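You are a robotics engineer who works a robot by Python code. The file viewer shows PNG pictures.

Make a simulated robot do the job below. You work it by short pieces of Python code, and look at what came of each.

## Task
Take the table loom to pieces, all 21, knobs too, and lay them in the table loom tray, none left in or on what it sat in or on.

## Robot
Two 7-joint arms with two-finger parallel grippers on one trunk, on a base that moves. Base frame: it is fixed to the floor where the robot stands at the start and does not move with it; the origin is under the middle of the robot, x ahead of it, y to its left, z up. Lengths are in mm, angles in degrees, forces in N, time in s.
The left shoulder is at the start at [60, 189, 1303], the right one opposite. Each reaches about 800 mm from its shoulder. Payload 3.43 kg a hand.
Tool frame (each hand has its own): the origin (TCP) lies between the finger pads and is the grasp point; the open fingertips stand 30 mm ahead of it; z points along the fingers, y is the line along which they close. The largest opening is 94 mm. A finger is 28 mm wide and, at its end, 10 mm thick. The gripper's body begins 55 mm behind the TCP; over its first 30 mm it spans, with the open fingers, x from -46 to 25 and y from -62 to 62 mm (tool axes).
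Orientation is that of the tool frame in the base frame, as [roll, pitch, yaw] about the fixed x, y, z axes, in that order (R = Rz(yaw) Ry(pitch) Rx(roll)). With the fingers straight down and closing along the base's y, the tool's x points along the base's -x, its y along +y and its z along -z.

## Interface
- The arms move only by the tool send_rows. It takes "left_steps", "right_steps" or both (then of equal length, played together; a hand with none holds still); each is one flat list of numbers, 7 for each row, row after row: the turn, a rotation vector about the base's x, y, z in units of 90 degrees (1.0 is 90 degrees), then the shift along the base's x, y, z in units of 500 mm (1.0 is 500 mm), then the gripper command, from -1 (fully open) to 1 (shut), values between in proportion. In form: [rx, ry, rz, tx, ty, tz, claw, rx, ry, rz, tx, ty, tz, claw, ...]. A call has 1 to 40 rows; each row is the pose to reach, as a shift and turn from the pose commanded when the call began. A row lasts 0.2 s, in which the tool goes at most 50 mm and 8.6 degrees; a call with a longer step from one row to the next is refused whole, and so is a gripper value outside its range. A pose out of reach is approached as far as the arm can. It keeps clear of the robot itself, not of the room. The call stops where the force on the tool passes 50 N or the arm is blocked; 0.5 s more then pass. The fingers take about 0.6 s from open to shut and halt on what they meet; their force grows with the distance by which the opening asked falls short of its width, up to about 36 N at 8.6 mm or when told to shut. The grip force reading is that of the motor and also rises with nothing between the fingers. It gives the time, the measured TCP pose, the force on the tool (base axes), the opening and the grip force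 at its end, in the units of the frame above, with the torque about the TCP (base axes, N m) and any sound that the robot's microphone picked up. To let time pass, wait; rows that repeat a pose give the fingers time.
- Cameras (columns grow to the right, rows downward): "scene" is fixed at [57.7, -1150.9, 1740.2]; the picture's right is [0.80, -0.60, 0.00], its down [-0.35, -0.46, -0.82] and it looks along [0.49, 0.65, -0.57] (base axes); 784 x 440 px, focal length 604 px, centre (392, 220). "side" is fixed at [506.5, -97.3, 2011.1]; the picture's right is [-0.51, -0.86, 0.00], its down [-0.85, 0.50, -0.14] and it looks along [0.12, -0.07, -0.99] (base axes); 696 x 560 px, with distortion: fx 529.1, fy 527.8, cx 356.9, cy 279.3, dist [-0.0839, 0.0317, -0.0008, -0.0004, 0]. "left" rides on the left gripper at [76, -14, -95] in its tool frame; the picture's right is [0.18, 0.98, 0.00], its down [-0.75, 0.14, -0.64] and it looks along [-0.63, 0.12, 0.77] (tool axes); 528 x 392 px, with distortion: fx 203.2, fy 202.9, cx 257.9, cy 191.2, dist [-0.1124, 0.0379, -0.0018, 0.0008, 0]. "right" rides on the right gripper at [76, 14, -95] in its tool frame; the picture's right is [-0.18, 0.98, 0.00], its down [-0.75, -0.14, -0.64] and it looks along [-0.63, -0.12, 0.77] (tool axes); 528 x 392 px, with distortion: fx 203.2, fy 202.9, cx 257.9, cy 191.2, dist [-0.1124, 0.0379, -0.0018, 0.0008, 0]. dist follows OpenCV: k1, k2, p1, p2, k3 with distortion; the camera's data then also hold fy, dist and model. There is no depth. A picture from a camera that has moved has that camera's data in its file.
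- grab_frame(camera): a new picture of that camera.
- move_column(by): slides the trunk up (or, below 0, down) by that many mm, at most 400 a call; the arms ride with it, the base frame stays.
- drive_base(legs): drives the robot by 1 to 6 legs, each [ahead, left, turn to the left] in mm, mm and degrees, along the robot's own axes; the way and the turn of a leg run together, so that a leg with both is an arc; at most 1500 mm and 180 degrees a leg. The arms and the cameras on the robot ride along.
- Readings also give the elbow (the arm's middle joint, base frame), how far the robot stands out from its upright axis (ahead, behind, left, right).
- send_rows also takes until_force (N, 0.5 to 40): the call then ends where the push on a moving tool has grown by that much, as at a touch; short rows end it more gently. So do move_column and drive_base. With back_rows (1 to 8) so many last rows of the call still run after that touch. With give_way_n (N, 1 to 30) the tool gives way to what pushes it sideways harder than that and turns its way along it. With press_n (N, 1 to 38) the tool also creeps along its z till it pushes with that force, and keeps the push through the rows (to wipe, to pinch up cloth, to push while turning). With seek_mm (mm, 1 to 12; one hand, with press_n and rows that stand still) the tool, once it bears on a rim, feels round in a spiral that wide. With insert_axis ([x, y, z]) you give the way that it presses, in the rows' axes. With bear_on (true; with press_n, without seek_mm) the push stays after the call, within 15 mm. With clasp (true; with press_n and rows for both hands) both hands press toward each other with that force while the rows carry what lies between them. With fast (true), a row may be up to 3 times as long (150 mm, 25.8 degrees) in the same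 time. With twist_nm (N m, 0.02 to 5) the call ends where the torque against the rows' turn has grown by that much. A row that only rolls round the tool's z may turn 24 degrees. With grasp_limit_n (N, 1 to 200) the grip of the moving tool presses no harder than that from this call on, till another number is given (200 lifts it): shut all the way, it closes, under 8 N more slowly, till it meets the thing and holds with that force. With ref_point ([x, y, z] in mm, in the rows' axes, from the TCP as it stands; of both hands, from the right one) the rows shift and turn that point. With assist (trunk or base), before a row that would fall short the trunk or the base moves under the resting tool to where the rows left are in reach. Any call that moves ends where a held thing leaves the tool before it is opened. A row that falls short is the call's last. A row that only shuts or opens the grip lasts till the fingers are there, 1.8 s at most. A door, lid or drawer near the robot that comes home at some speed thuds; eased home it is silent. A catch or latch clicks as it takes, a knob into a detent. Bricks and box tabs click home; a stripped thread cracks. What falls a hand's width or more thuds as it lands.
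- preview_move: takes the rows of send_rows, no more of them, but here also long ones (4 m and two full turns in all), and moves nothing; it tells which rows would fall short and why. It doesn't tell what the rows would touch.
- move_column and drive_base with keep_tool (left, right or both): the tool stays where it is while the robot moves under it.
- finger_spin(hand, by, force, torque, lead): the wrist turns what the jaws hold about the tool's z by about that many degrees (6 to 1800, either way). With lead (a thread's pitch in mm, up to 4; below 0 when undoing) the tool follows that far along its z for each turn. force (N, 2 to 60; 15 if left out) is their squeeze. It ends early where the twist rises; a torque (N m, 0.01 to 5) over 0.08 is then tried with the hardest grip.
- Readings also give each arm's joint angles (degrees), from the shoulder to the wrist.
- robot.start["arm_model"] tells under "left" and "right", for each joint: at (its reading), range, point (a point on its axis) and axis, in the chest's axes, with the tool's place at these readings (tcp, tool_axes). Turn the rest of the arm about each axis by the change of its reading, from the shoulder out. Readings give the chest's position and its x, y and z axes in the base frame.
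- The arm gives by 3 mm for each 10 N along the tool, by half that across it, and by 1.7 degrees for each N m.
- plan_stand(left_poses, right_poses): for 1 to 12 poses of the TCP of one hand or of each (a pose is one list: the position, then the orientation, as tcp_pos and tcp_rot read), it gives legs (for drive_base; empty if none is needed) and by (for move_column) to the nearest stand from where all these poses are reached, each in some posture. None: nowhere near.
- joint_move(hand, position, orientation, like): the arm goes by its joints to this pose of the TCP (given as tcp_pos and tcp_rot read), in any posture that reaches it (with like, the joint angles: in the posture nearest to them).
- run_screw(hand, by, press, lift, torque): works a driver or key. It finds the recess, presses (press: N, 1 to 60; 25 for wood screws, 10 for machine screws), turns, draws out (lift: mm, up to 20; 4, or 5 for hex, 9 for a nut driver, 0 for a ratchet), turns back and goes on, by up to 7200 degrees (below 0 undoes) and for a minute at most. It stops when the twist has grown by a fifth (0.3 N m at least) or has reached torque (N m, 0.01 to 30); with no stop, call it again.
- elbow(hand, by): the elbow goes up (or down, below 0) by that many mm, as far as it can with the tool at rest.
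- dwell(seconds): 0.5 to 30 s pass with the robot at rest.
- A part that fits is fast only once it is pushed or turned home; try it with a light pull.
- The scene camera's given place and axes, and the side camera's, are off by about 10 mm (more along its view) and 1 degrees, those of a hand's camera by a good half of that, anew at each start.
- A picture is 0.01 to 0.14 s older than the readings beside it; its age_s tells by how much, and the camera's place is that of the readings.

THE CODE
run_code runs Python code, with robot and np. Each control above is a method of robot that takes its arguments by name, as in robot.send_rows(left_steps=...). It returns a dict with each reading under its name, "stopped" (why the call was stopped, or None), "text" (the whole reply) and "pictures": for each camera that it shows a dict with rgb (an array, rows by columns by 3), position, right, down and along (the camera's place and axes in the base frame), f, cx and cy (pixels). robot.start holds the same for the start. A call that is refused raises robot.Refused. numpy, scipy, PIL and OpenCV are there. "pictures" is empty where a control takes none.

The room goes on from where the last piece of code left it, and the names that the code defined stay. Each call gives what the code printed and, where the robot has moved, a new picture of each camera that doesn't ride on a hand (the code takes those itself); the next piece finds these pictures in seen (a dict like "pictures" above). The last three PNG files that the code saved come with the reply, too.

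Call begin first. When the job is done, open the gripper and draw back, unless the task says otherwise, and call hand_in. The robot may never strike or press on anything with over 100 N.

Request:
begin()

```text
The code runs in /workdir/runs/start0.
time_s: 0.0
left_tcp_pos: [497.0, 174.5, 1084.7]
left_tcp_rot: [-180.0, -0.1, 180.0]
left_contact_force: [-0.2, 0.2, -0.4]
left_torque: [-0.02, 0.06, 0.0]
left_gripper_width: 94.1
left_grasp_force: 0.0
left_joint angles: [-1.8, 39.7, 14.0, 90.7, 0.0, 35.5, 1.8]
left_elbow: [308.2, 179.6, 1493.1]
right_tcp_pos: [348.3, -223.4, 1098.8]
right_tcp_rot: [180.0, 0.0, -180.0]
right_contact_force: [-0.2, 0.2, -0.2]
right_torque: [0.01, 0.01, 0.02]
right_gripper_width: 94.2
right_grasp_force: 0.0
right_joint angles: [7.0, 17.8, 21.9, 123.5, 0.0, 16.7, -7.0]
right_elbow: [232.1, -208.0, 1550.7]
trunk travel left (down, up): [-875.0, 115.0]
robot x, y, heading: [-2.1, -3.8, -0.1]
stands out: [543.0, 230.0, 256.0, 286.0]
chest position: [2.2, 1.1, 1302.9]
chest axes: [[1.0, 0.0, -0.0018], [0.0, 1.0, 0.0002], [0.0018, -0.0002, 1.0]]
at 0 s; pictures: scene, side
```

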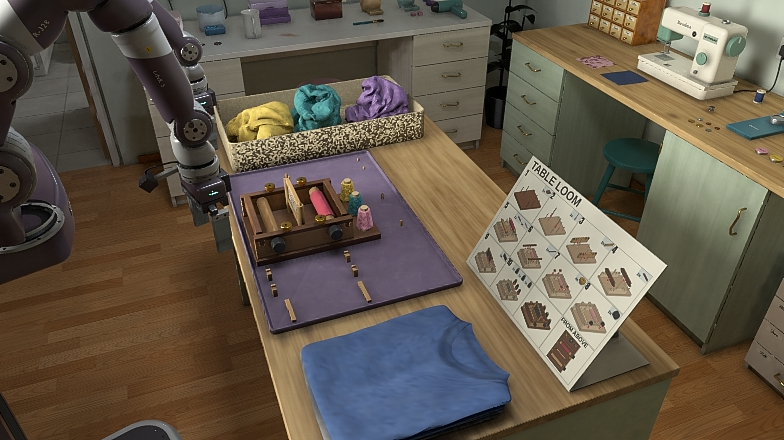

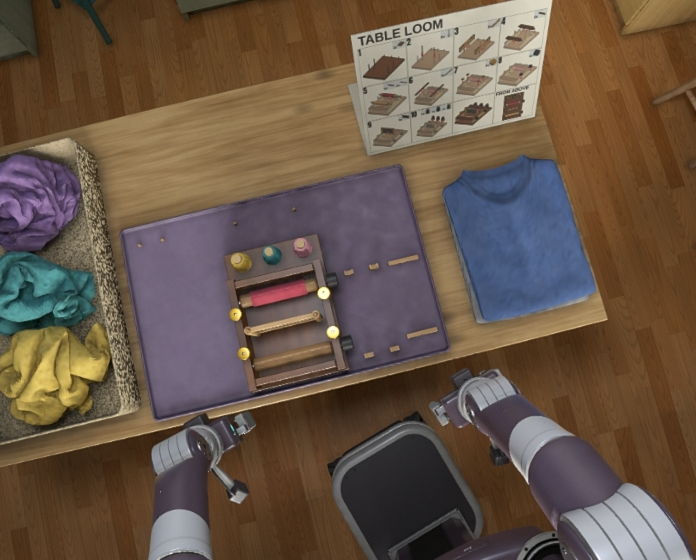

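```python
from PIL import Image
import json
print(robot.start.keys())
print(robot.start['arm_model'])
def sv(im,name,box=None,k=1):
    im=Image.fromarray(np.asarray(im).astype(np.uint8))
    if box: im=im.crop(box)
    if k!=1: im=im.resize((int(im.width*k),int(im.height*k)),Image.LANCZOS)
    im.save(name)
P=robot.start['pictures']
for k,v in P.items(): print(k,{a:b for a,b in v.items() if a!='rgb'})
sv(P['scene']['rgb'],'a.png',(220,140,480,340),4)
sv(P['side']['rgb'],'b.png',(110,150,470,430),3)
sv(P['scene']['rgb'],'c.png',(460,140,680,400),4)
```

```text
dict_keys(['stopped', 'text', 'time_s', 'left_tcp_pos', 'left_tcp_rot', 'left_contact_force', 'left_torque', 'left_gripper_width', 'left_grasp_force', 'left_joint angles', 'left_elbow', 'right_tcp_pos', 'right_tcp_rot', 'right_contact_force', 'right_torque', 'right_gripper_width', 'right_grasp_force', 'right_joint angles', 'right_elbow', 'trunk travel left (down, up)', 'robot x, y, heading', 'stands out', 'chest position', 'chest axes', 'pictures', 'arm_model'])
{'left': {'at': [-1.82, 39.74, 14.0, 90.74, -0.01, 35.47, 1.82], 'range': [[-129.0, 129.0], [-18.0, 155.0], [-26.0, 95.0], [2.0, 147.0], [-164.0, 164.0], [-115.0, 55.0], [-172.0, 172.0]], 'point': [[57.8, 189.0, -99.5], [57.7, 189.0, 0.5], [158.9, 185.8, 122.7], [307.2, 181.1, 188.9], [385.8, 178.6, 138.8], [492.8, 175.2, -10.8], [493.0, 175.2, -80.8]], 'axis': [[-0.0018, 0.0002, 1.0], [0.0317, 0.9995, -0.0001], [0.0317, 0.9995, -0.0001], [0.0317, 0.9995, -0.0001], [-0.5821, 0.0186, 0.8129], [0.0318, 0.9995, 0.0], [-0.0025, 0.0001, 1.0]], 'slides': [False, False, False, False, False, False, False], 'tcp': [493.4, 175.2, -215.8], 'tool_axes': [[-1.0, 0.0, -0.0025], [0.0, 1.0, -0.0001], [0.0025, -0.0001, -1.0]]}, 'right': {'at': [6.96, 17.79, 21.92, 123.52,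 0.02, 16.73, -6.98], 'range': [[-129.0, 129.0], [-18.0, 155.0], [-26.0, 95.0], [2.0, 147.0], [-164.0, 164.0], [-115.0, 55.0], [-172.0, 172.0]], 'point': [[57.8, -188.6, -99.5], [57.7, -188.6, 0.5], [105.5, -194.5, 151.8], [232.5, -210.0, 252.0], [290.4, -217.1, 179.2], [343.4, -223.5, 3.2], [343.6, -223.5, -66.8]], 'axis': [[0.0018, -0.0002, -1.0], [0.1212, 0.9926, 0.0001], [0.1212, 0.9926, 0.0001], [0.1212, 0.9926, 0.0001], [0.2881, -0.0351, -0.957], [0.1215, 0.9926, 0.0002], [0.0024, -0.0001, -1.0]], 'slides': [False, False, False, False, False, False, False], 'tcp': [343.9, -223.5, -201.8], 'tool_axes': [[-1.0, 0.0, -0.0024], [0.0, 1.0, -0.0001], [0.0024, -0.0001, -1.0]]}}
scene {'position': array([   57.7, -1150.9,  1740.2]), 'right': array([ 0.7966, -0.6046,  0.    ]), 'down': array([-0.3475, -0.4579, -0.8183]), 'along': array([ 0.4947,  0.6518, -0.5748]), 'f': 604.4, 'cx': 392.0, 'cy': 220.0, 'age_s': 0.054}
right {'position': array([ 271.6, -209.5, 1193. ]), 'right': array([ 0.1844,  0.9828, -0.0011]), 'down': array([ 0.7551, -0.141 ,  0.6403]), 'along': array([ 0.6291, -0.1189, -0.7681]), 'f': 203.2, 'cx': 257.9, 'cy': 191.2, 'fy': 202.9, 'dist': array([-0.1124,  0.0379, -0.0018,  0.0008,  0.    ]), 'model': 'radial', 'age_s': 0.054}
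left {'position': array([ 421.5,  161. , 1178.4]), 'right': array([-1.853e-01,  9.827e-01,  4.000e-04]), 'down': array([0.7535, 0.1417, 0.642 ]), 'along': array([ 0.6309,  0.1192, -0.7666]), 'f': 203.2, 'cx': 257.9, 'cy': 191.2, 'fy': 202.9, 'dist': array([-0.1124,  0.0379, -0.0018,  0.0008,  0.    ]), 'model': 'radial', 'age_s': 0.038}
side {'position': array([ 506.5,  -97.3, 2011.1]), 'right': array([-0.505 , -0.8631,  0.    ]), 'down': array([-0.855 ,  0.5002, -0.1366]), 'along': array([ 0.1179, -0.069 , -0.9906]), 'f': 529.1, 'cx': 356.9, 'cy': 279.3, 'fy': 527.8, 'dist': array([-0.0839,  0.0317, -0.0008, -0.0004,  0.    ]), 'model': 'radial', 'age_s': 0.037}
at 0 s; pictures: a.png, b.png, c.png
```

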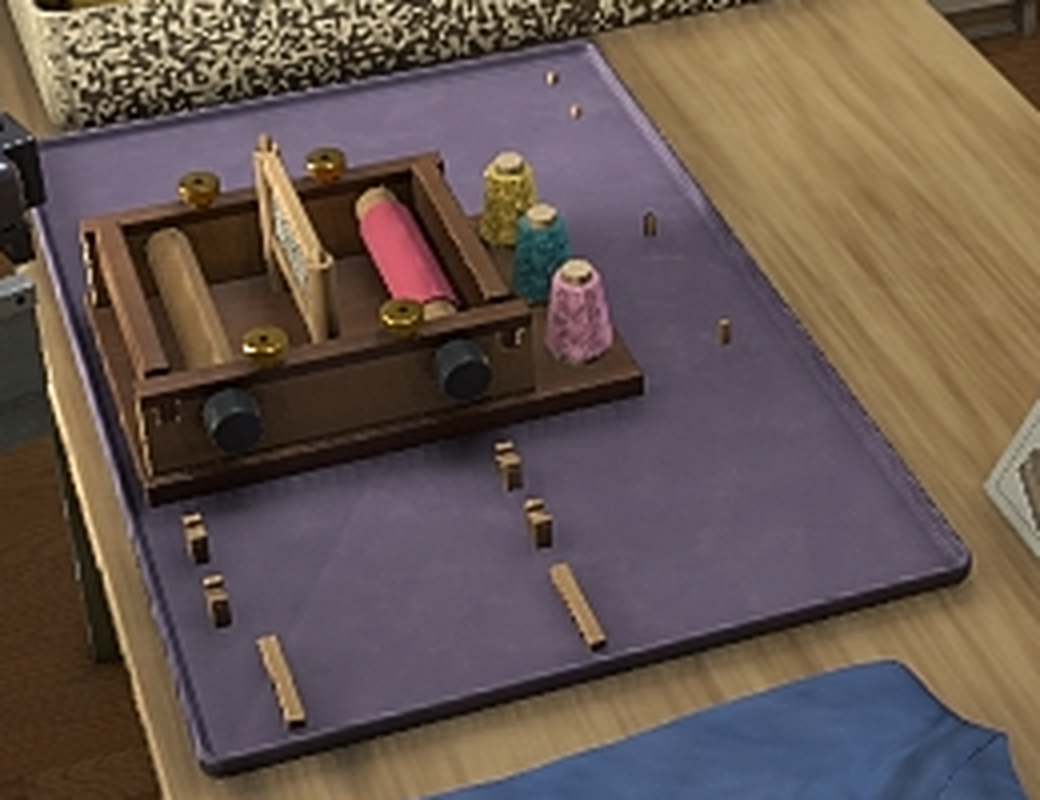

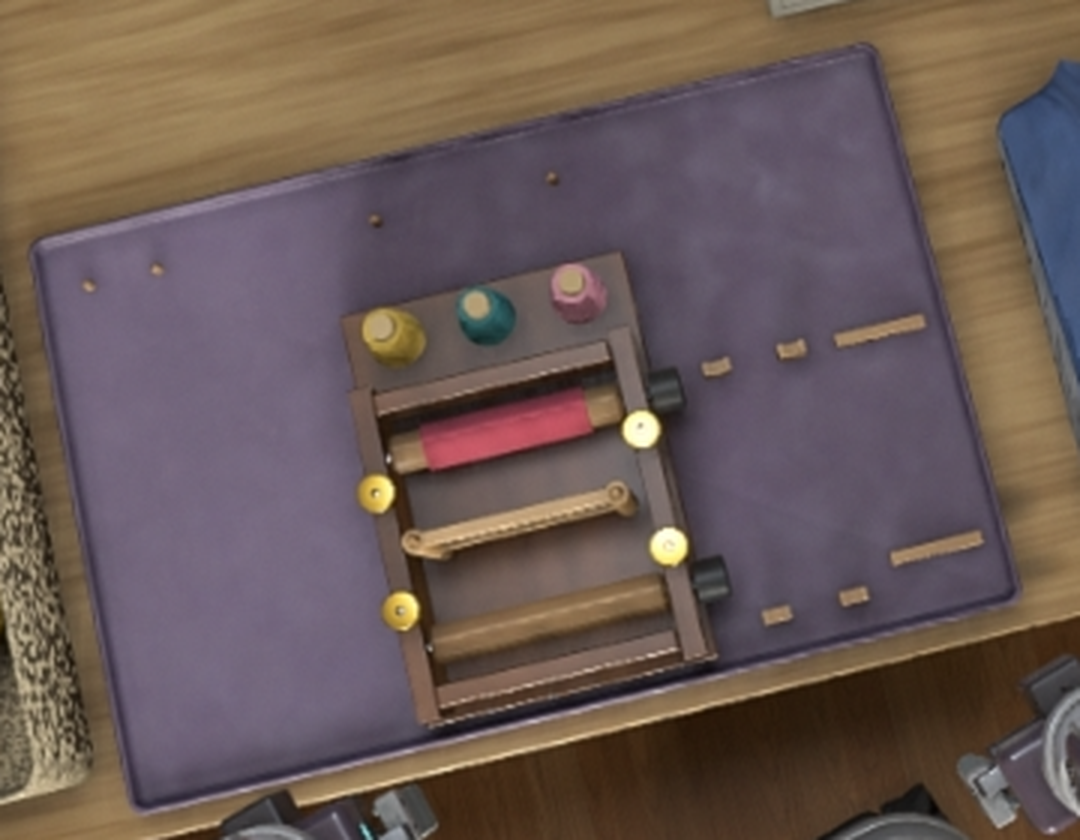

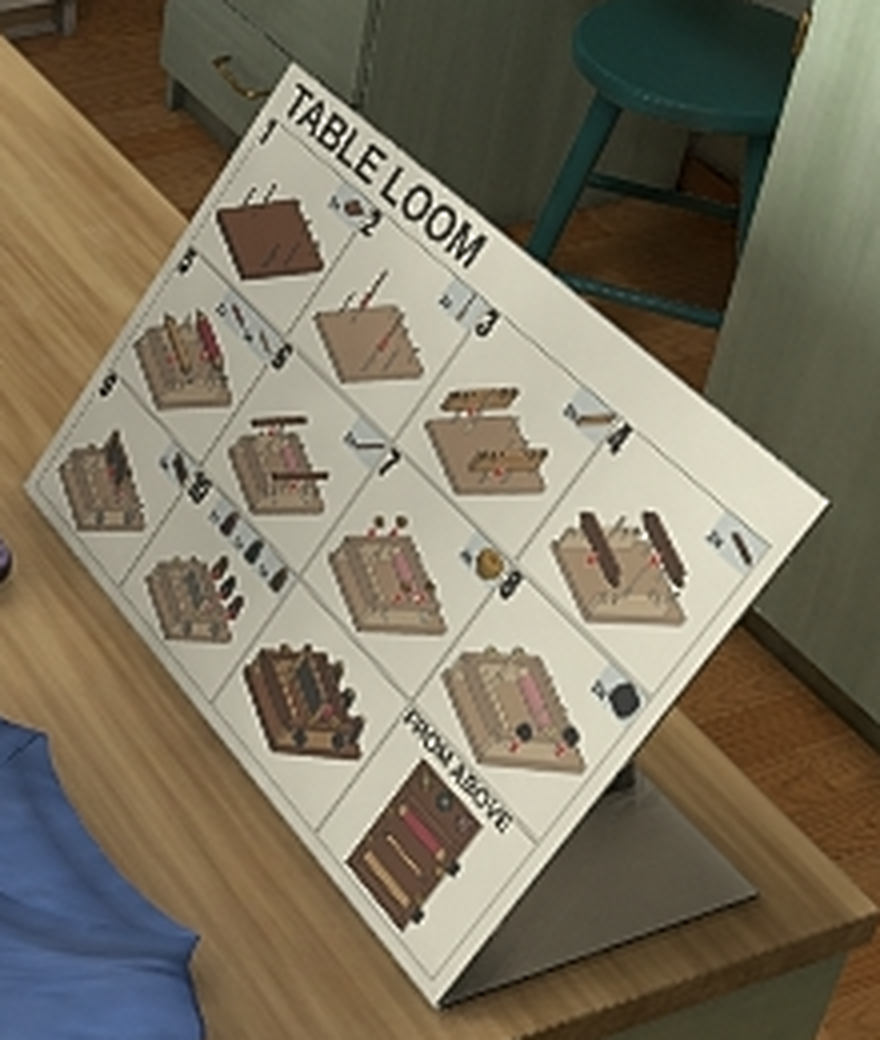

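```python
import cv2
from scipy.spatial.transform import Rotation as Rot
np.set_printoptions(precision=1,suppress=True,linewidth=150)
def KD(c):
    K=np.array([[c['f'],0,c['cx']],[0,c.get('fy',c['f']),c['cy']],[0,0,1.]])
    D=np.array(c.get('dist',np.zeros(5)),float)
    return K,D
def Rc(c): return np.array([c['right'],c['down'],c['along']],float).T
def ray(c,uv):
    K,D=KD(c)
    p=cv2.undistortPointsIter(np.array([[uv]],float),K,D,None,None,(3,50,1e-9))[0,0]
    d=Rc(c)@np.array([p[0],p[1],1.])
    return np.array(c['position'],float),d/np.linalg.norm(d)
def onz(c,uv,z):
    o,d=ray(c,uv); return o+d*(z-o[2])/d[2]
def proj(c,X):
    K,D=KD(c)
    X=np.atleast_2d(np.array(X,float))
    Y=(X-c['position'])@Rc(c)
    return cv2.projectPoints(Y,np.zeros(3),np.zeros(3),K,D)[0][:,0]
def tri(obs):
    A=np.zeros((3,3));b=np.zeros(3)
    rs=[ray(c,uv) for c,uv in obs]
    for o,d in rs:
        M=np.eye(3)-np.outer(d,d);A+=M;b+=M@o
    X=np.linalg.solve(A,b)
    return X,np.array([np.linalg.norm(np.cross(X-o,d)) for o,d in rs])
S=P['scene'];D_=P['side']
def a(u,v): return (220+u/4-.375,140+v/4-.375)
def b(u,v): return (110+u/3-.33,150+v/3-.33)
pts={'nutLN':((200,185),(400,611)),'nutLF':((325,160),(376,493)),'nutRN':((265,343),(668,546)),'nutRF':((402,313),(641,429)),
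'yel':((510,160),(379,325)),'teal':((541,213),(476,304)),'pink':((577,270),(570,279)),
'trayFR':((968,560),(872,46)),'trayNR':((205,765),(1018,598)),'trayFL':((590,42),(33,245)),'baseFR':((643,378),(622,254)),
'peg1':((551,74),(88,286)),'peg2':((575,108),(157,269)),'peg3':((650,216),(375,220)),'peg4':((725,322),(551,177))}
for k,(p,q) in pts.items():
    print(k,*tri([(S,a(*p)),(D_,b(*q))]))
print('card',tri([(S,(460+291/4,140+65/4)),(D_,(351,34))]),tri([(S,(460+25/4,140+485/4)),(D_,(368,155))]),tri([(S,(460+437/4,140+1008/4)),(D_,(535,121))]))
sv(P['left']['rgb'],'a.png',k=2);sv(P['right']['rgb'],'b.png',k=2)
```

```text
nutLN [619.1 110.6 905.7] [4.4 4.4]
nutLF [698.8  85.3 908.1] [4.8 4.8]
nutRN [565.  -72.9 906.8] [3.9 3.9]
nutRF [645.  -97.4 908.6] [4.1 4.1]
yel [806.   27.4 897. ] [4.3 4.3]
teal [784.4 -40.3 897.5] [3.9 3.9]
pink [ 766.2 -107.2  896.2] [4.1 4.1]
trayFR [ 828.2 -403.3  827.3] [1.3 1.3]
trayNR [ 404.8 -277.5  820. ] [2.9 2.9]
trayFL [1019.   239.3  825.1] [4. 4.]
baseFR [ 780.6 -152.5  831.5] [1.8 1.8]
peg1 [967.3 216.9 824.1] [4.8 4.8]
peg2 [952.2 163.9 823.4] [4.4 4.4]
peg3 [898.6  -2.1 831.4] [3. 3.]
peg4 [ 860.3 -135.3  831.6] [2.2 2.2]
card (array([1033.9, -392.7, 1078.6]), array([3.5, 3.5])) (array([ 890.6, -352.5,  818.3]), array([1.1, 1.1])) (array([ 772. , -754.1,  813.6]), array([7., 7.]))
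at 0 s; pictures: a.png, b.png
```

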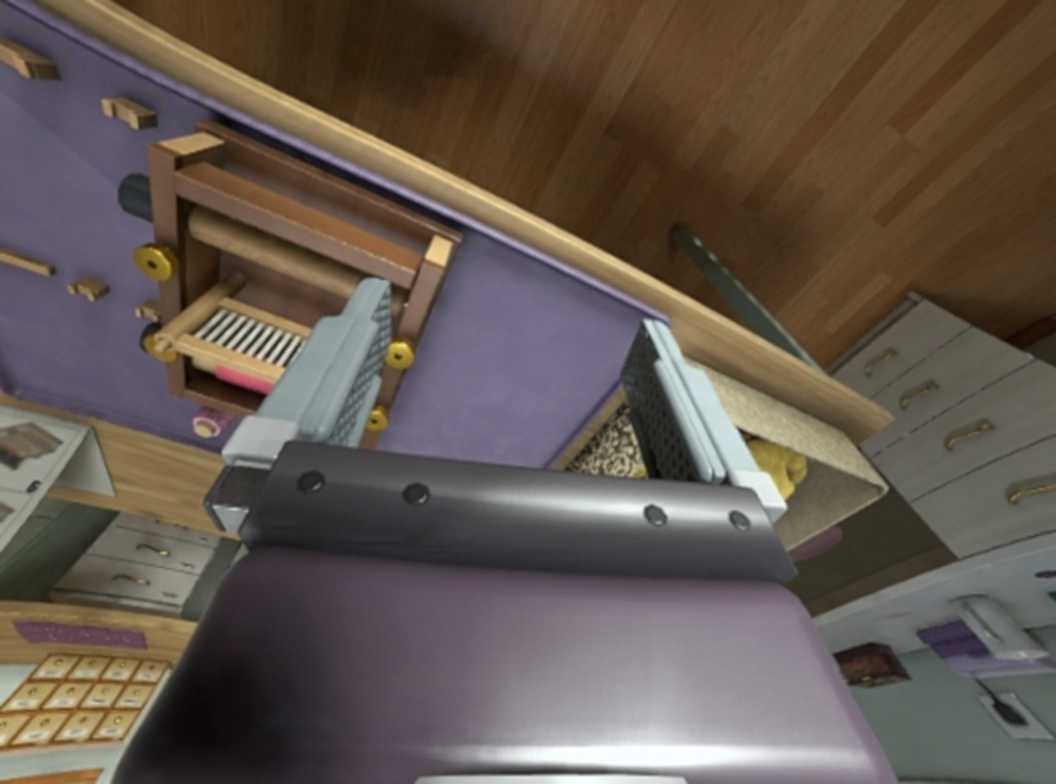

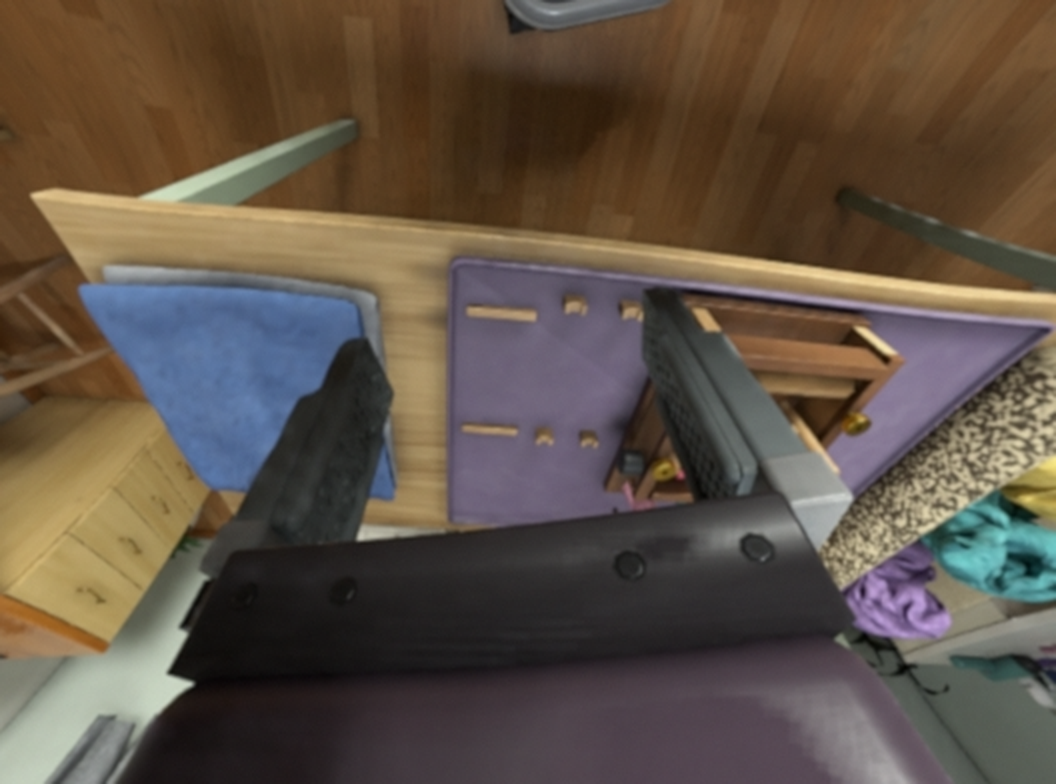

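```python
TH=np.radians(-16.5)
RT=Rot.from_euler('z',TH).as_matrix()   # table frame -> base frame
def W(p): return RT@np.array(p,float)
def T(p): return RT.T@np.array(p,float)
last=dict(robot.start)
def upd(r):
    for k,v in r.items():
        if k!='pictures': last[k]=v
    return r
def pose(h):
    return np.array(last[h+'_tcp_pos'],float),Rot.from_euler('xyz',last[h+'_tcp_rot'],degrees=True).as_matrix()
def tpose(h):
    p,R=pose(h); return T(p),RT.T@R
def st(h):
    p,R=tpose(h)
    print(h,'T',p,'rot',Rot.from_matrix(R).as_euler('xyz',degrees=True),'F',T(last[h+'_contact_force']),'Tq',np.round(T(last[h+'_torque']),2).tolist(),'w',last[h+'_gripper_width'],'gf',last[h+'_grasp_force'],'stop',last['stopped'],'t',last['time_s'])
r=upd(robot.drive_base(legs=[[96,-28,-16.4]]))
print(r['text'])
st('left');st('right')
```

```text
time_s: 1.9
left_tcp_pos: [617.1, -15.7, 1086.4]
left_tcp_rot: [-180.0, -0.1, 163.3]
left_contact_force: [-0.1, -0.9, 0.0]
left_torque: [0.03, -0.01, 0.02]
left_gripper_width: 94.1
left_grasp_force: 0.0
left_joint angles: [-1.8, 39.7, 14.0, 90.7, 0.0, 35.6, 1.8]
left_elbow: [441.6, 40.0, 1490.1]
right_tcp_pos: [360.0, -356.6, 1098.6]
right_tcp_rot: [-180.0, -0.1, 163.5]
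right_contact_force: [1.2, -0.1, 0.0]
right_torque: [-0.04, -0.01, 0.0]
right_gripper_width: 94.2
right_grasp_force: 0.0
right_joint angles: [7.0, 17.8, 21.9, 123.5, 0.0, 16.8, -7.0]
right_elbow: [256.7, -312.8, 1553.4]
trunk travel left (down, up): [-875.0, 115.0]
robot x, y, heading: [92.0, -42.5, -16.8]
stands out: [543.0, 262.0, 256.0, 286.0]
chest position: [92.3, -42.0, 1302.6]
chest axes: [[0.9581, -0.2865, -0.0019], [0.2865, 0.9581, 0.0004], [0.0017, -0.0009, 1.0]]
left T [ 596.1  160.2 1086.4] rot [-180.    -0.1  179.8] F [ 0.2 -0.9  0. ] Tq [0.03, -0.0, 0.02] w 94.1 gf 0.0 stop None t 1.9
right T [ 446.5 -239.7 1098.6] rot [-180.    -0.1 -180. ] F [1.2 0.2 0. ] Tq [-0.04, -0.02, 0.0] w 94.2 gf 0.0 stop None t 1.9
at 2 s; pictures: scene, side
```

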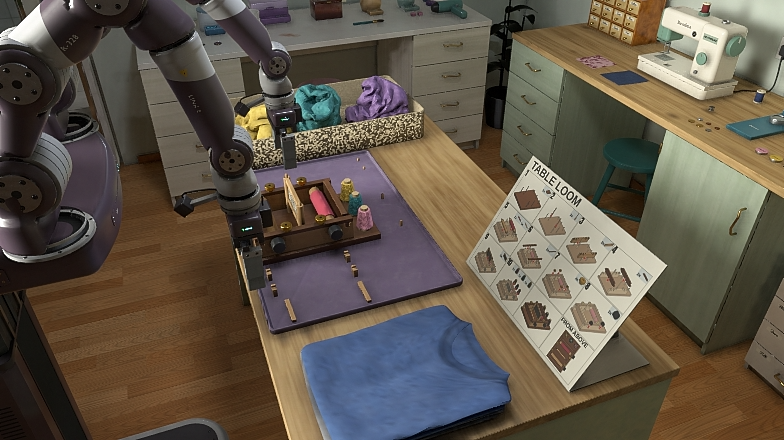

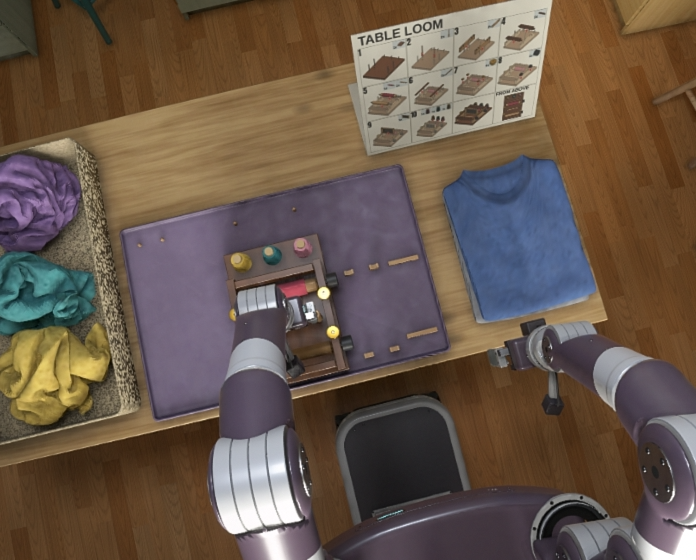

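```python
R0=np.diag([-1.,1,-1])
def ori(yaw=0,tilt=0,roll=0,spin=0):
    # yaw about up; tilt: fingers lean to +u; roll: fingers lean to +v; spin: about the tool z
    return Rot.from_euler('z',yaw,degrees=True).as_matrix()@Rot.from_euler('x',roll,degrees=True).as_matrix()@Rot.from_euler('y',-tilt,degrees=True).as_matrix()@R0@Rot.from_euler('z',spin,degrees=True).as_matrix()
cmd={h:tpose(h) for h in('left','right')}
claw={'left':-1.,'right':-1.}
def w2c(w): return float(np.clip(1-2*w/94.,-1,1))
def sync(h=None):
    for k in ([h] if h else ['left','right']): cmd[k]=tpose(k)
def mkrows(h,wps,c,step,astep):
    p0,Ra=cmd[h]; rows=[]; pp,Rp=p0,Ra
    for p,R in wps:
        p=np.array(p,float)
        rv=Rot.from_matrix(R@Rp.T).as_rotvec()
        n=max(1,int(np.ceil(max(np.linalg.norm(p-pp)/step,np.degrees(np.linalg.norm(rv))/astep)-1e-6)))
        for i in range(1,n+1):
            rows.append((pp+(p-pp)*i/n,Rot.from_rotvec(rv*i/n).as_matrix()@Rp))
        pp,Rp=p,R
    return rows
def flat(h,rows,c):
    p0,Ra=cmd[h]; out=[]
    for p,R in rows:
        out+=list(W(Rot.from_matrix(R@Ra.T).as_rotvec())/(np.pi/2))+list(W(p-p0)/500)+[c]
    return [float(x) for x in out]
def path(h,wps,w=None,step=35,astep=7.5,hold=0,quiet=False,**kw):
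    if w is not None: claw[h]=w2c(w)
    rows=mkrows(h,wps,claw[h],step,astep); rows+= [rows[-1]]*hold
    while rows:
        ch,rows=rows[:40],rows[40:]
        r=upd(robot.send_rows(**{h+'_steps':flat(h,ch,claw[h])},**kw))
        cmd[h]=ch[-1]
        if r['stopped'] or any(k in kw for k in('press_n','give_way_n')):
            sync(h); break
        if np.linalg.norm(tpose(h)[0]-cmd[h][0])>8:
            print('SHORT',tpose(h)[0]-cmd[h][0]); print(r['text'][:300]); break
    for k in r:
        if 'sound' in k or 'hear' in k: print('SOUND',r[k])
    if not quiet: st(h)
    return r
def go(h,p=None,R=None,d=None,**kw):
    if p is None: p=cmd[h][0]
    p=np.array([cmd[h][0][i] if p[i] is None else p[i] for i in range(3)],float)
    if d is not None: p=p+np.array(d,float)
    if R is None: R=cmd[h][1]
    return path(h,[(p,R)],**kw)
def prev(h,wps):
    rows=mkrows(h,wps,0,60,15)
    print(robot.preview_move(**{h+'_steps':flat(h,rows,claw[h])})['text'])
def grab(cam):
    r=robot.grab_frame(camera=cam); c=dict(r['pictures'][cam]); return tcam(c)
def tcam(c):
    c=dict(c)
    for k in('position','right','down','along'): c[k]=T(c[k])
    return c
def rect(c,o,ex,ey,w,h,k=2):
    xs,ys=np.meshgrid(np.arange(int(w*k))/k,np.arange(int(h*k))/k)
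    X=np.array(o,float)+xs[...,None]*np.array(ex,float)+ys[...,None]*np.array(ey,float)
    Y=(X-c['position'])@Rc(c); K,D=KD(c)
    x=Y[...,0]/Y[...,2];y=Y[...,1]/Y[...,2];r2=x*x+y*y
    f=1+D[0]*r2+D[1]*r2*r2
    u=K[0,0]*(x*f+2*D[2]*x*y+D[3]*(r2+2*x*x))+K[0,2]; v=K[1,1]*(y*f+D[2]*(r2+2*y*y)+2*D[3]*x*y)+K[1,2]
    u[Y[...,2]<=0]=-10
    return cv2.remap(np.ascontiguousarray(c['rgb']).astype(np.uint8),u.astype(np.float32),v.astype(np.float32),cv2.INTER_CUBIC)
CTL=T([1033.9,-392.7,1078.6]);CBL=T([890.6,-352.5,818.3]);CBR=T([772,-754,816]);print(CTL,CBL,CBR)
cey=(CBL-CTL)/np.linalg.norm(CBL-CTL);cex=np.array([0,-1.,0]);cn=np.cross(cey,cex);print(cn)
def cardpose(x,y,dist,tilt=42):
    R=ori(tilt=tilt); C=CTL+cex*x+cey*y+cn*dist
    return C-R@np.array([76,14,-95.]),R
p,R=cardpose(110,110,200);print(p,(p+R[:,2]*30-CTL)@cn)
prev('right',[([700,-220,1120],ori(tilt=30)),(p,R)])
```

```text
[1102.9  -82.9 1078.6] [954.  -85.  818.3] [ 954.4 -503.7  816. ]
[-0.9  0.   0.5]
[ 994.7 -207.7 1062.6] 57.48458422674058
right hand would fall short: row 9, 10, 11 (row 9: the arm is stretched; short by 20.0 mm and 1.0 degrees; no clear posture reaches the last pose from here; it does with the base 200.0 mm ahead and 0.0 to the left; with assist the robot looks for a place from which the rows are in reach)
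at 2 s; pictures: scene, side
```

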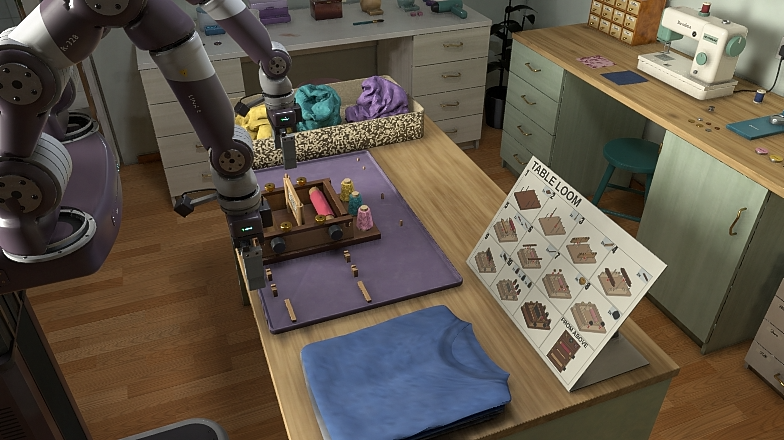

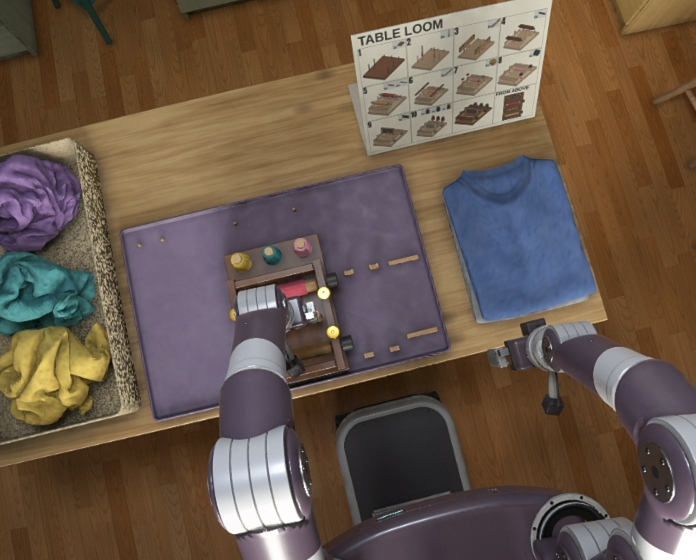

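```python
r=upd(robot.drive_base(legs=[[140,0,0]]));sync();print(r['stopped'],r['robot x, y, heading'])
p,R=cardpose(110,110,200)
prev('right',[([750,-220,1120],ori(tilt=30)),(p,R)])
```

```text
None [230.0, -82.7, -16.5]
every row is in reach
at 4 s; pictures: scene, side
```

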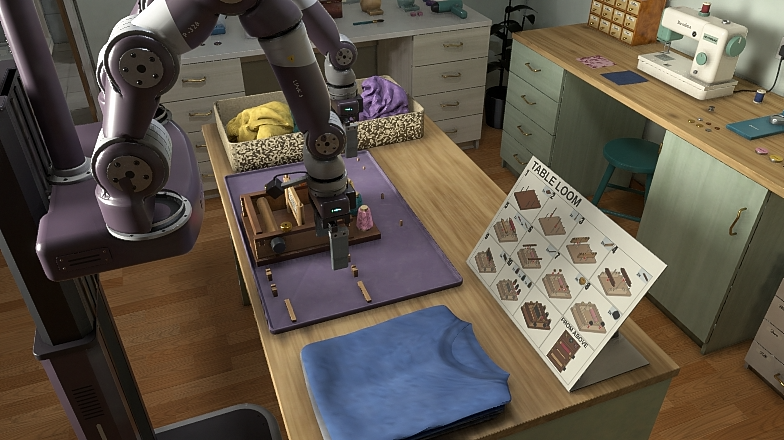

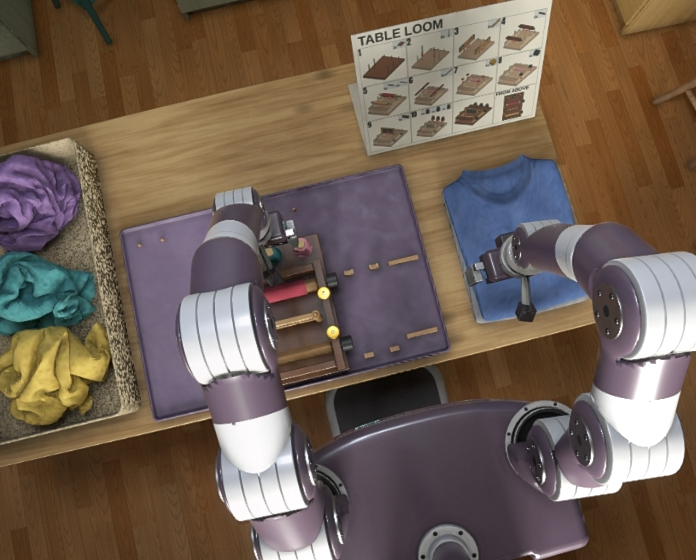

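```python
p,R=cardpose(110,110,210)
path('right',[([750,-220,1120],ori(tilt=30)),(p,R)])
c=grab('right')
sv(c['rgb'],'a.png',k=2)
sv(rect(c,CTL-10*cex-10*cey,cex,cey,440,320,3),'b.png')
```

```text
right T [ 984.5 -207.9 1070. ] rot [-179.9   42.1 -179.9] F [ 0.3  0.4 -0.5] Tq [-0.0, -0.02, 0.02] w 94.2 gf 0.1 stop None t 7.4
at 7 s; pictures: scene, side, a.png, b.png
```

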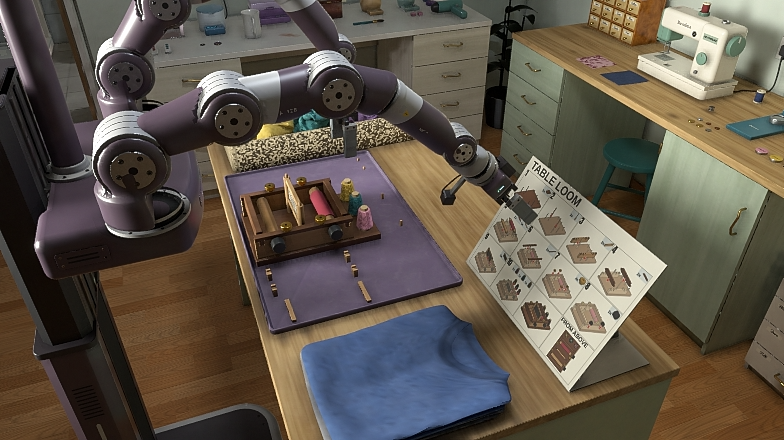

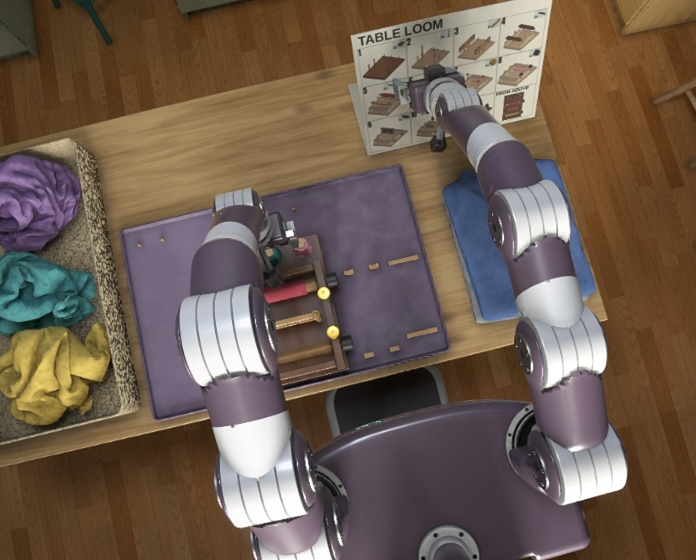

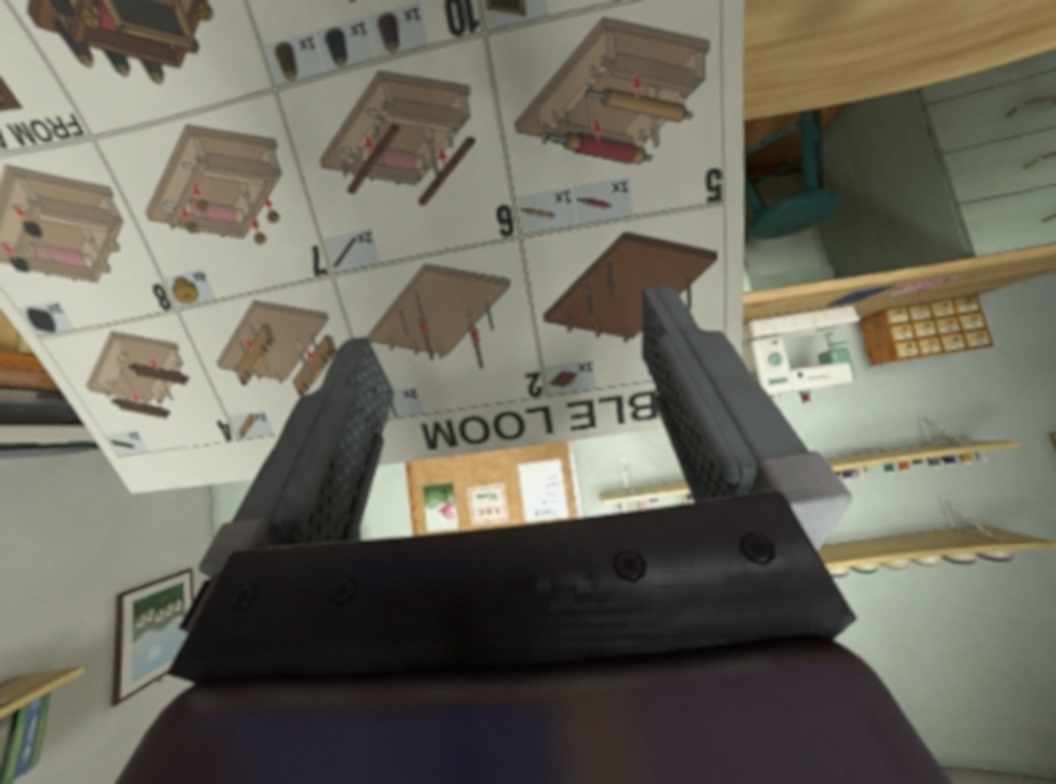

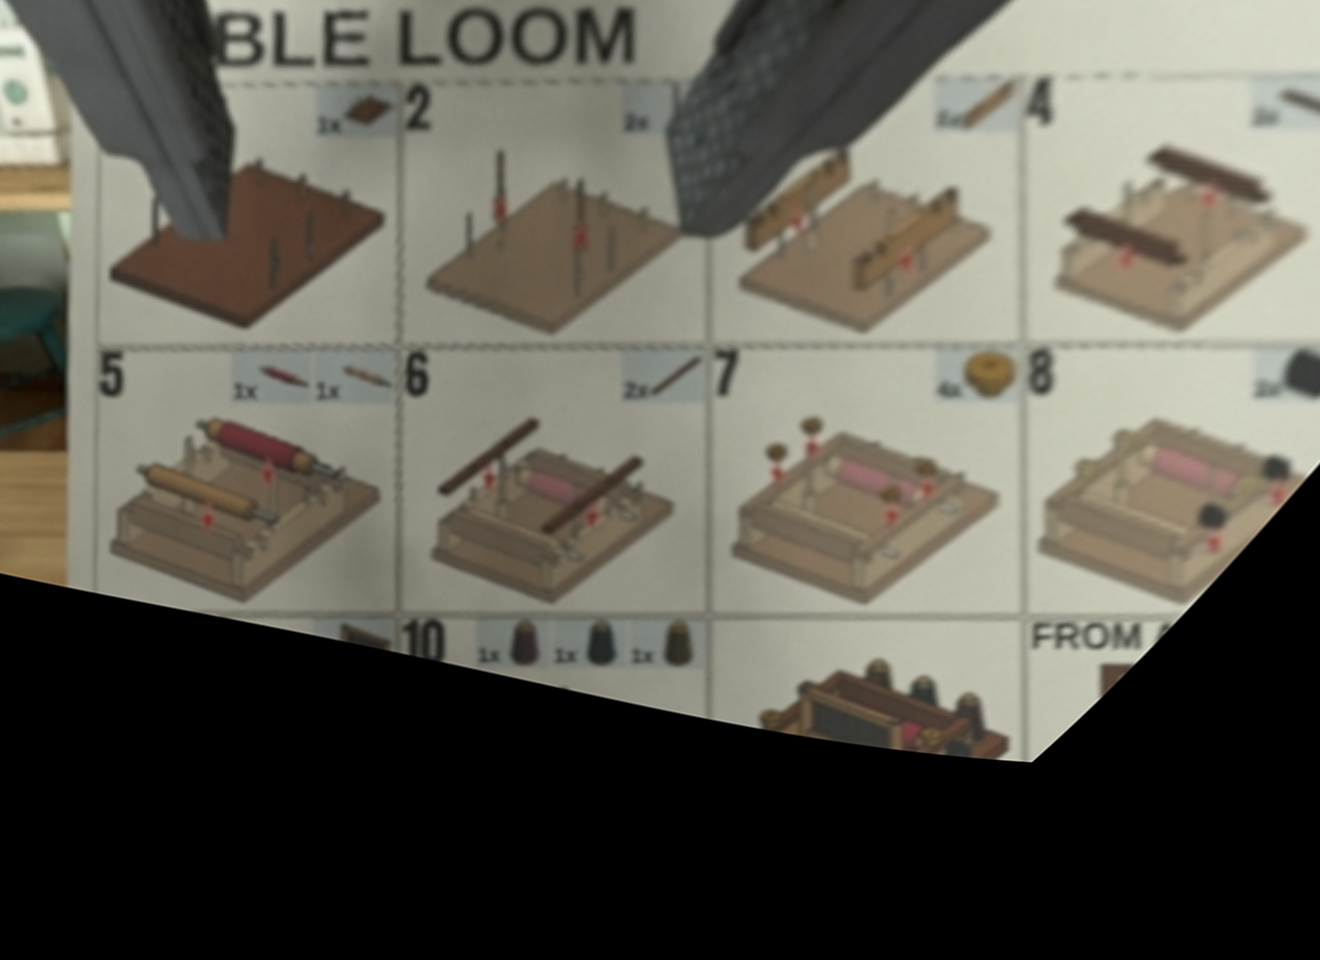

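```python
cs=[]
for x,y in [(100,45),(300,45),(320,130),(250,190),(110,190)]:
    p,R=cardpose(x,y,180)
    go('right',p,R)
    cs.append(grab('right'))
def cr(c,x0,y0,w,h,k=4): return rect(c,CTL+x0*cex+y0*cey,cex,cey,w,h,k)
sv(np.vstack([cr(cs[0],20,15,215,95,6),cr(cs[1],220,15,215,95,6)]),'a.png')
sv(np.vstack([cr(cs[2],220,105,215,95,6),cr(cs[3],220,190,215,95,6)]),'b.png')
sv(cr(cs[4],20,150,215,140,6),'c.png')
```

```text
SHORT [-10.3  -1.5  -4.3]
time_s: 8.5
left_tcp_pos: [754.6, -55.4, 1085.1]
left_tcp_rot: [-180.0, -0.1, 163.4]
left_contact_force: [-0.3, 0.0, -0.1]
left_torque: [-0.01, -0.01, 0.01]
left_gripper_width: 94.1
left_grasp_force: 0.1
left_joint angles: [-1.8, 37.9, 18.5, 88.1, 0.0, 35.4, 1.8]
left_elbow: [576.7, 3.2, 1492.5]
rig
right T [1034.  -198.7 1104.8] rot [-179.9   42.  -179.9] F [-0.3 -0.4 -0.3] Tq [0.01, -0.01, 0.0] w 94.2 gf 0.1 stop None t 8.5
SHORT [-12.4 142.4  -4.6]
time_s: 9.4
left_tcp_pos: [755.7, -55.9, 1084.2]
left_tcp_rot: [-180.0, -0.2, 163.5]
left_contact_force: [-0.2, -0.2, 0.3]
left_torque: [0.0, 0.02, -0.01]
left_gripper_width: 94.1
left_grasp_force: 0.0
left_joint angles: [-1.8, 37.8, 18.4, 88.0, 0.0, 35.8, 1.9]
left_elbow: [571.6, 4.9, 1489.1]
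right
right T [1031.9 -254.8 1104.5] rot [-179.8   42.  -179.9] F [-0.4 -0.2  0.3] Tq [0.02, 0.02, 0.01] w 94.2 gf 0.0 stop None t 9.4
SHORT [-14.6 142.9  -5.2]
time_s: 11.3
left_tcp_pos: [755.3, -56.4, 1084.6]
left_tcp_rot: [180.0, -0.1, 163.4]
left_contact_force: [-0.1, 0.7, 0.8]
left_torque: [0.0, 0.0, 0.0]
left_gripper_width: 94.1
left_grasp_force: 0.0
left_joint angles: [-1.8, 37.4, 18.2, 88.1, 0.0, 36.3, 1.9]
left_elbow: [571.3, 3.4, 1488.0]
right_tcp
right T [ 987.6 -274.9 1030.1] rot [-179.9   42.2 -179.9] F [-0.8  0.1 -0.4] Tq [0.01, 0.02, -0.02] w 94.2 gf 0.1 stop None t 11.3
SHORT [-14.2 143.2  -1.3]
time_s: 12.9
left_tcp_pos: [755.7, -56.3, 1084.3]
left_tcp_rot: [180.0, -0.1, 163.4]
left_contact_force: [-0.3, -0.2, 0.1]
left_torque: [0.01, -0.01, 0.01]
left_gripper_width: 94.1
left_grasp_force: 0.0
left_joint angles: [-1.8, 37.4, 18.2, 88.1, 0.0, 36.3, 1.9]
left_elbow: [571.3, 3.4, 1488.0]
righ
right T [ 958.2 -205.   981.9] rot [-179.9   42.  -179.8] F [ 0.3 -0.9  0.4] Tq [-0.01, 0.02, 0.03] w 94.2 gf 0.0 stop None t 12.9
SHORT [-13.8 142.7  -2.5]
time_s: 14.7
left_tcp_pos: [755.8, -55.6, 1084.2]
left_tcp_rot: [179.9, -0.1, 163.5]
left_contact_force: [0.6, -0.1, 0.0]
left_torque: [-0.01, -0.03, 0.0]
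left_gripper_width: 94.1
left_grasp_force: 0.0
left_joint angles: [-1.8, 37.4, 18.2, 88.1, 0.0, 36.3, 1.9]
left_elbow: [571.3, 3.4, 1488.0]
right
right T [958.5 -65.6 980.7] rot [-179.8   42.  -179.8] F [ 0.5 -0.4 -0.6] Tq [-0.01, -0.0, -0.01] w 94.2 gf 0.1 stop None t 14.7
at 15 s; pictures: scene, side, a.png, b.png, c.png
```

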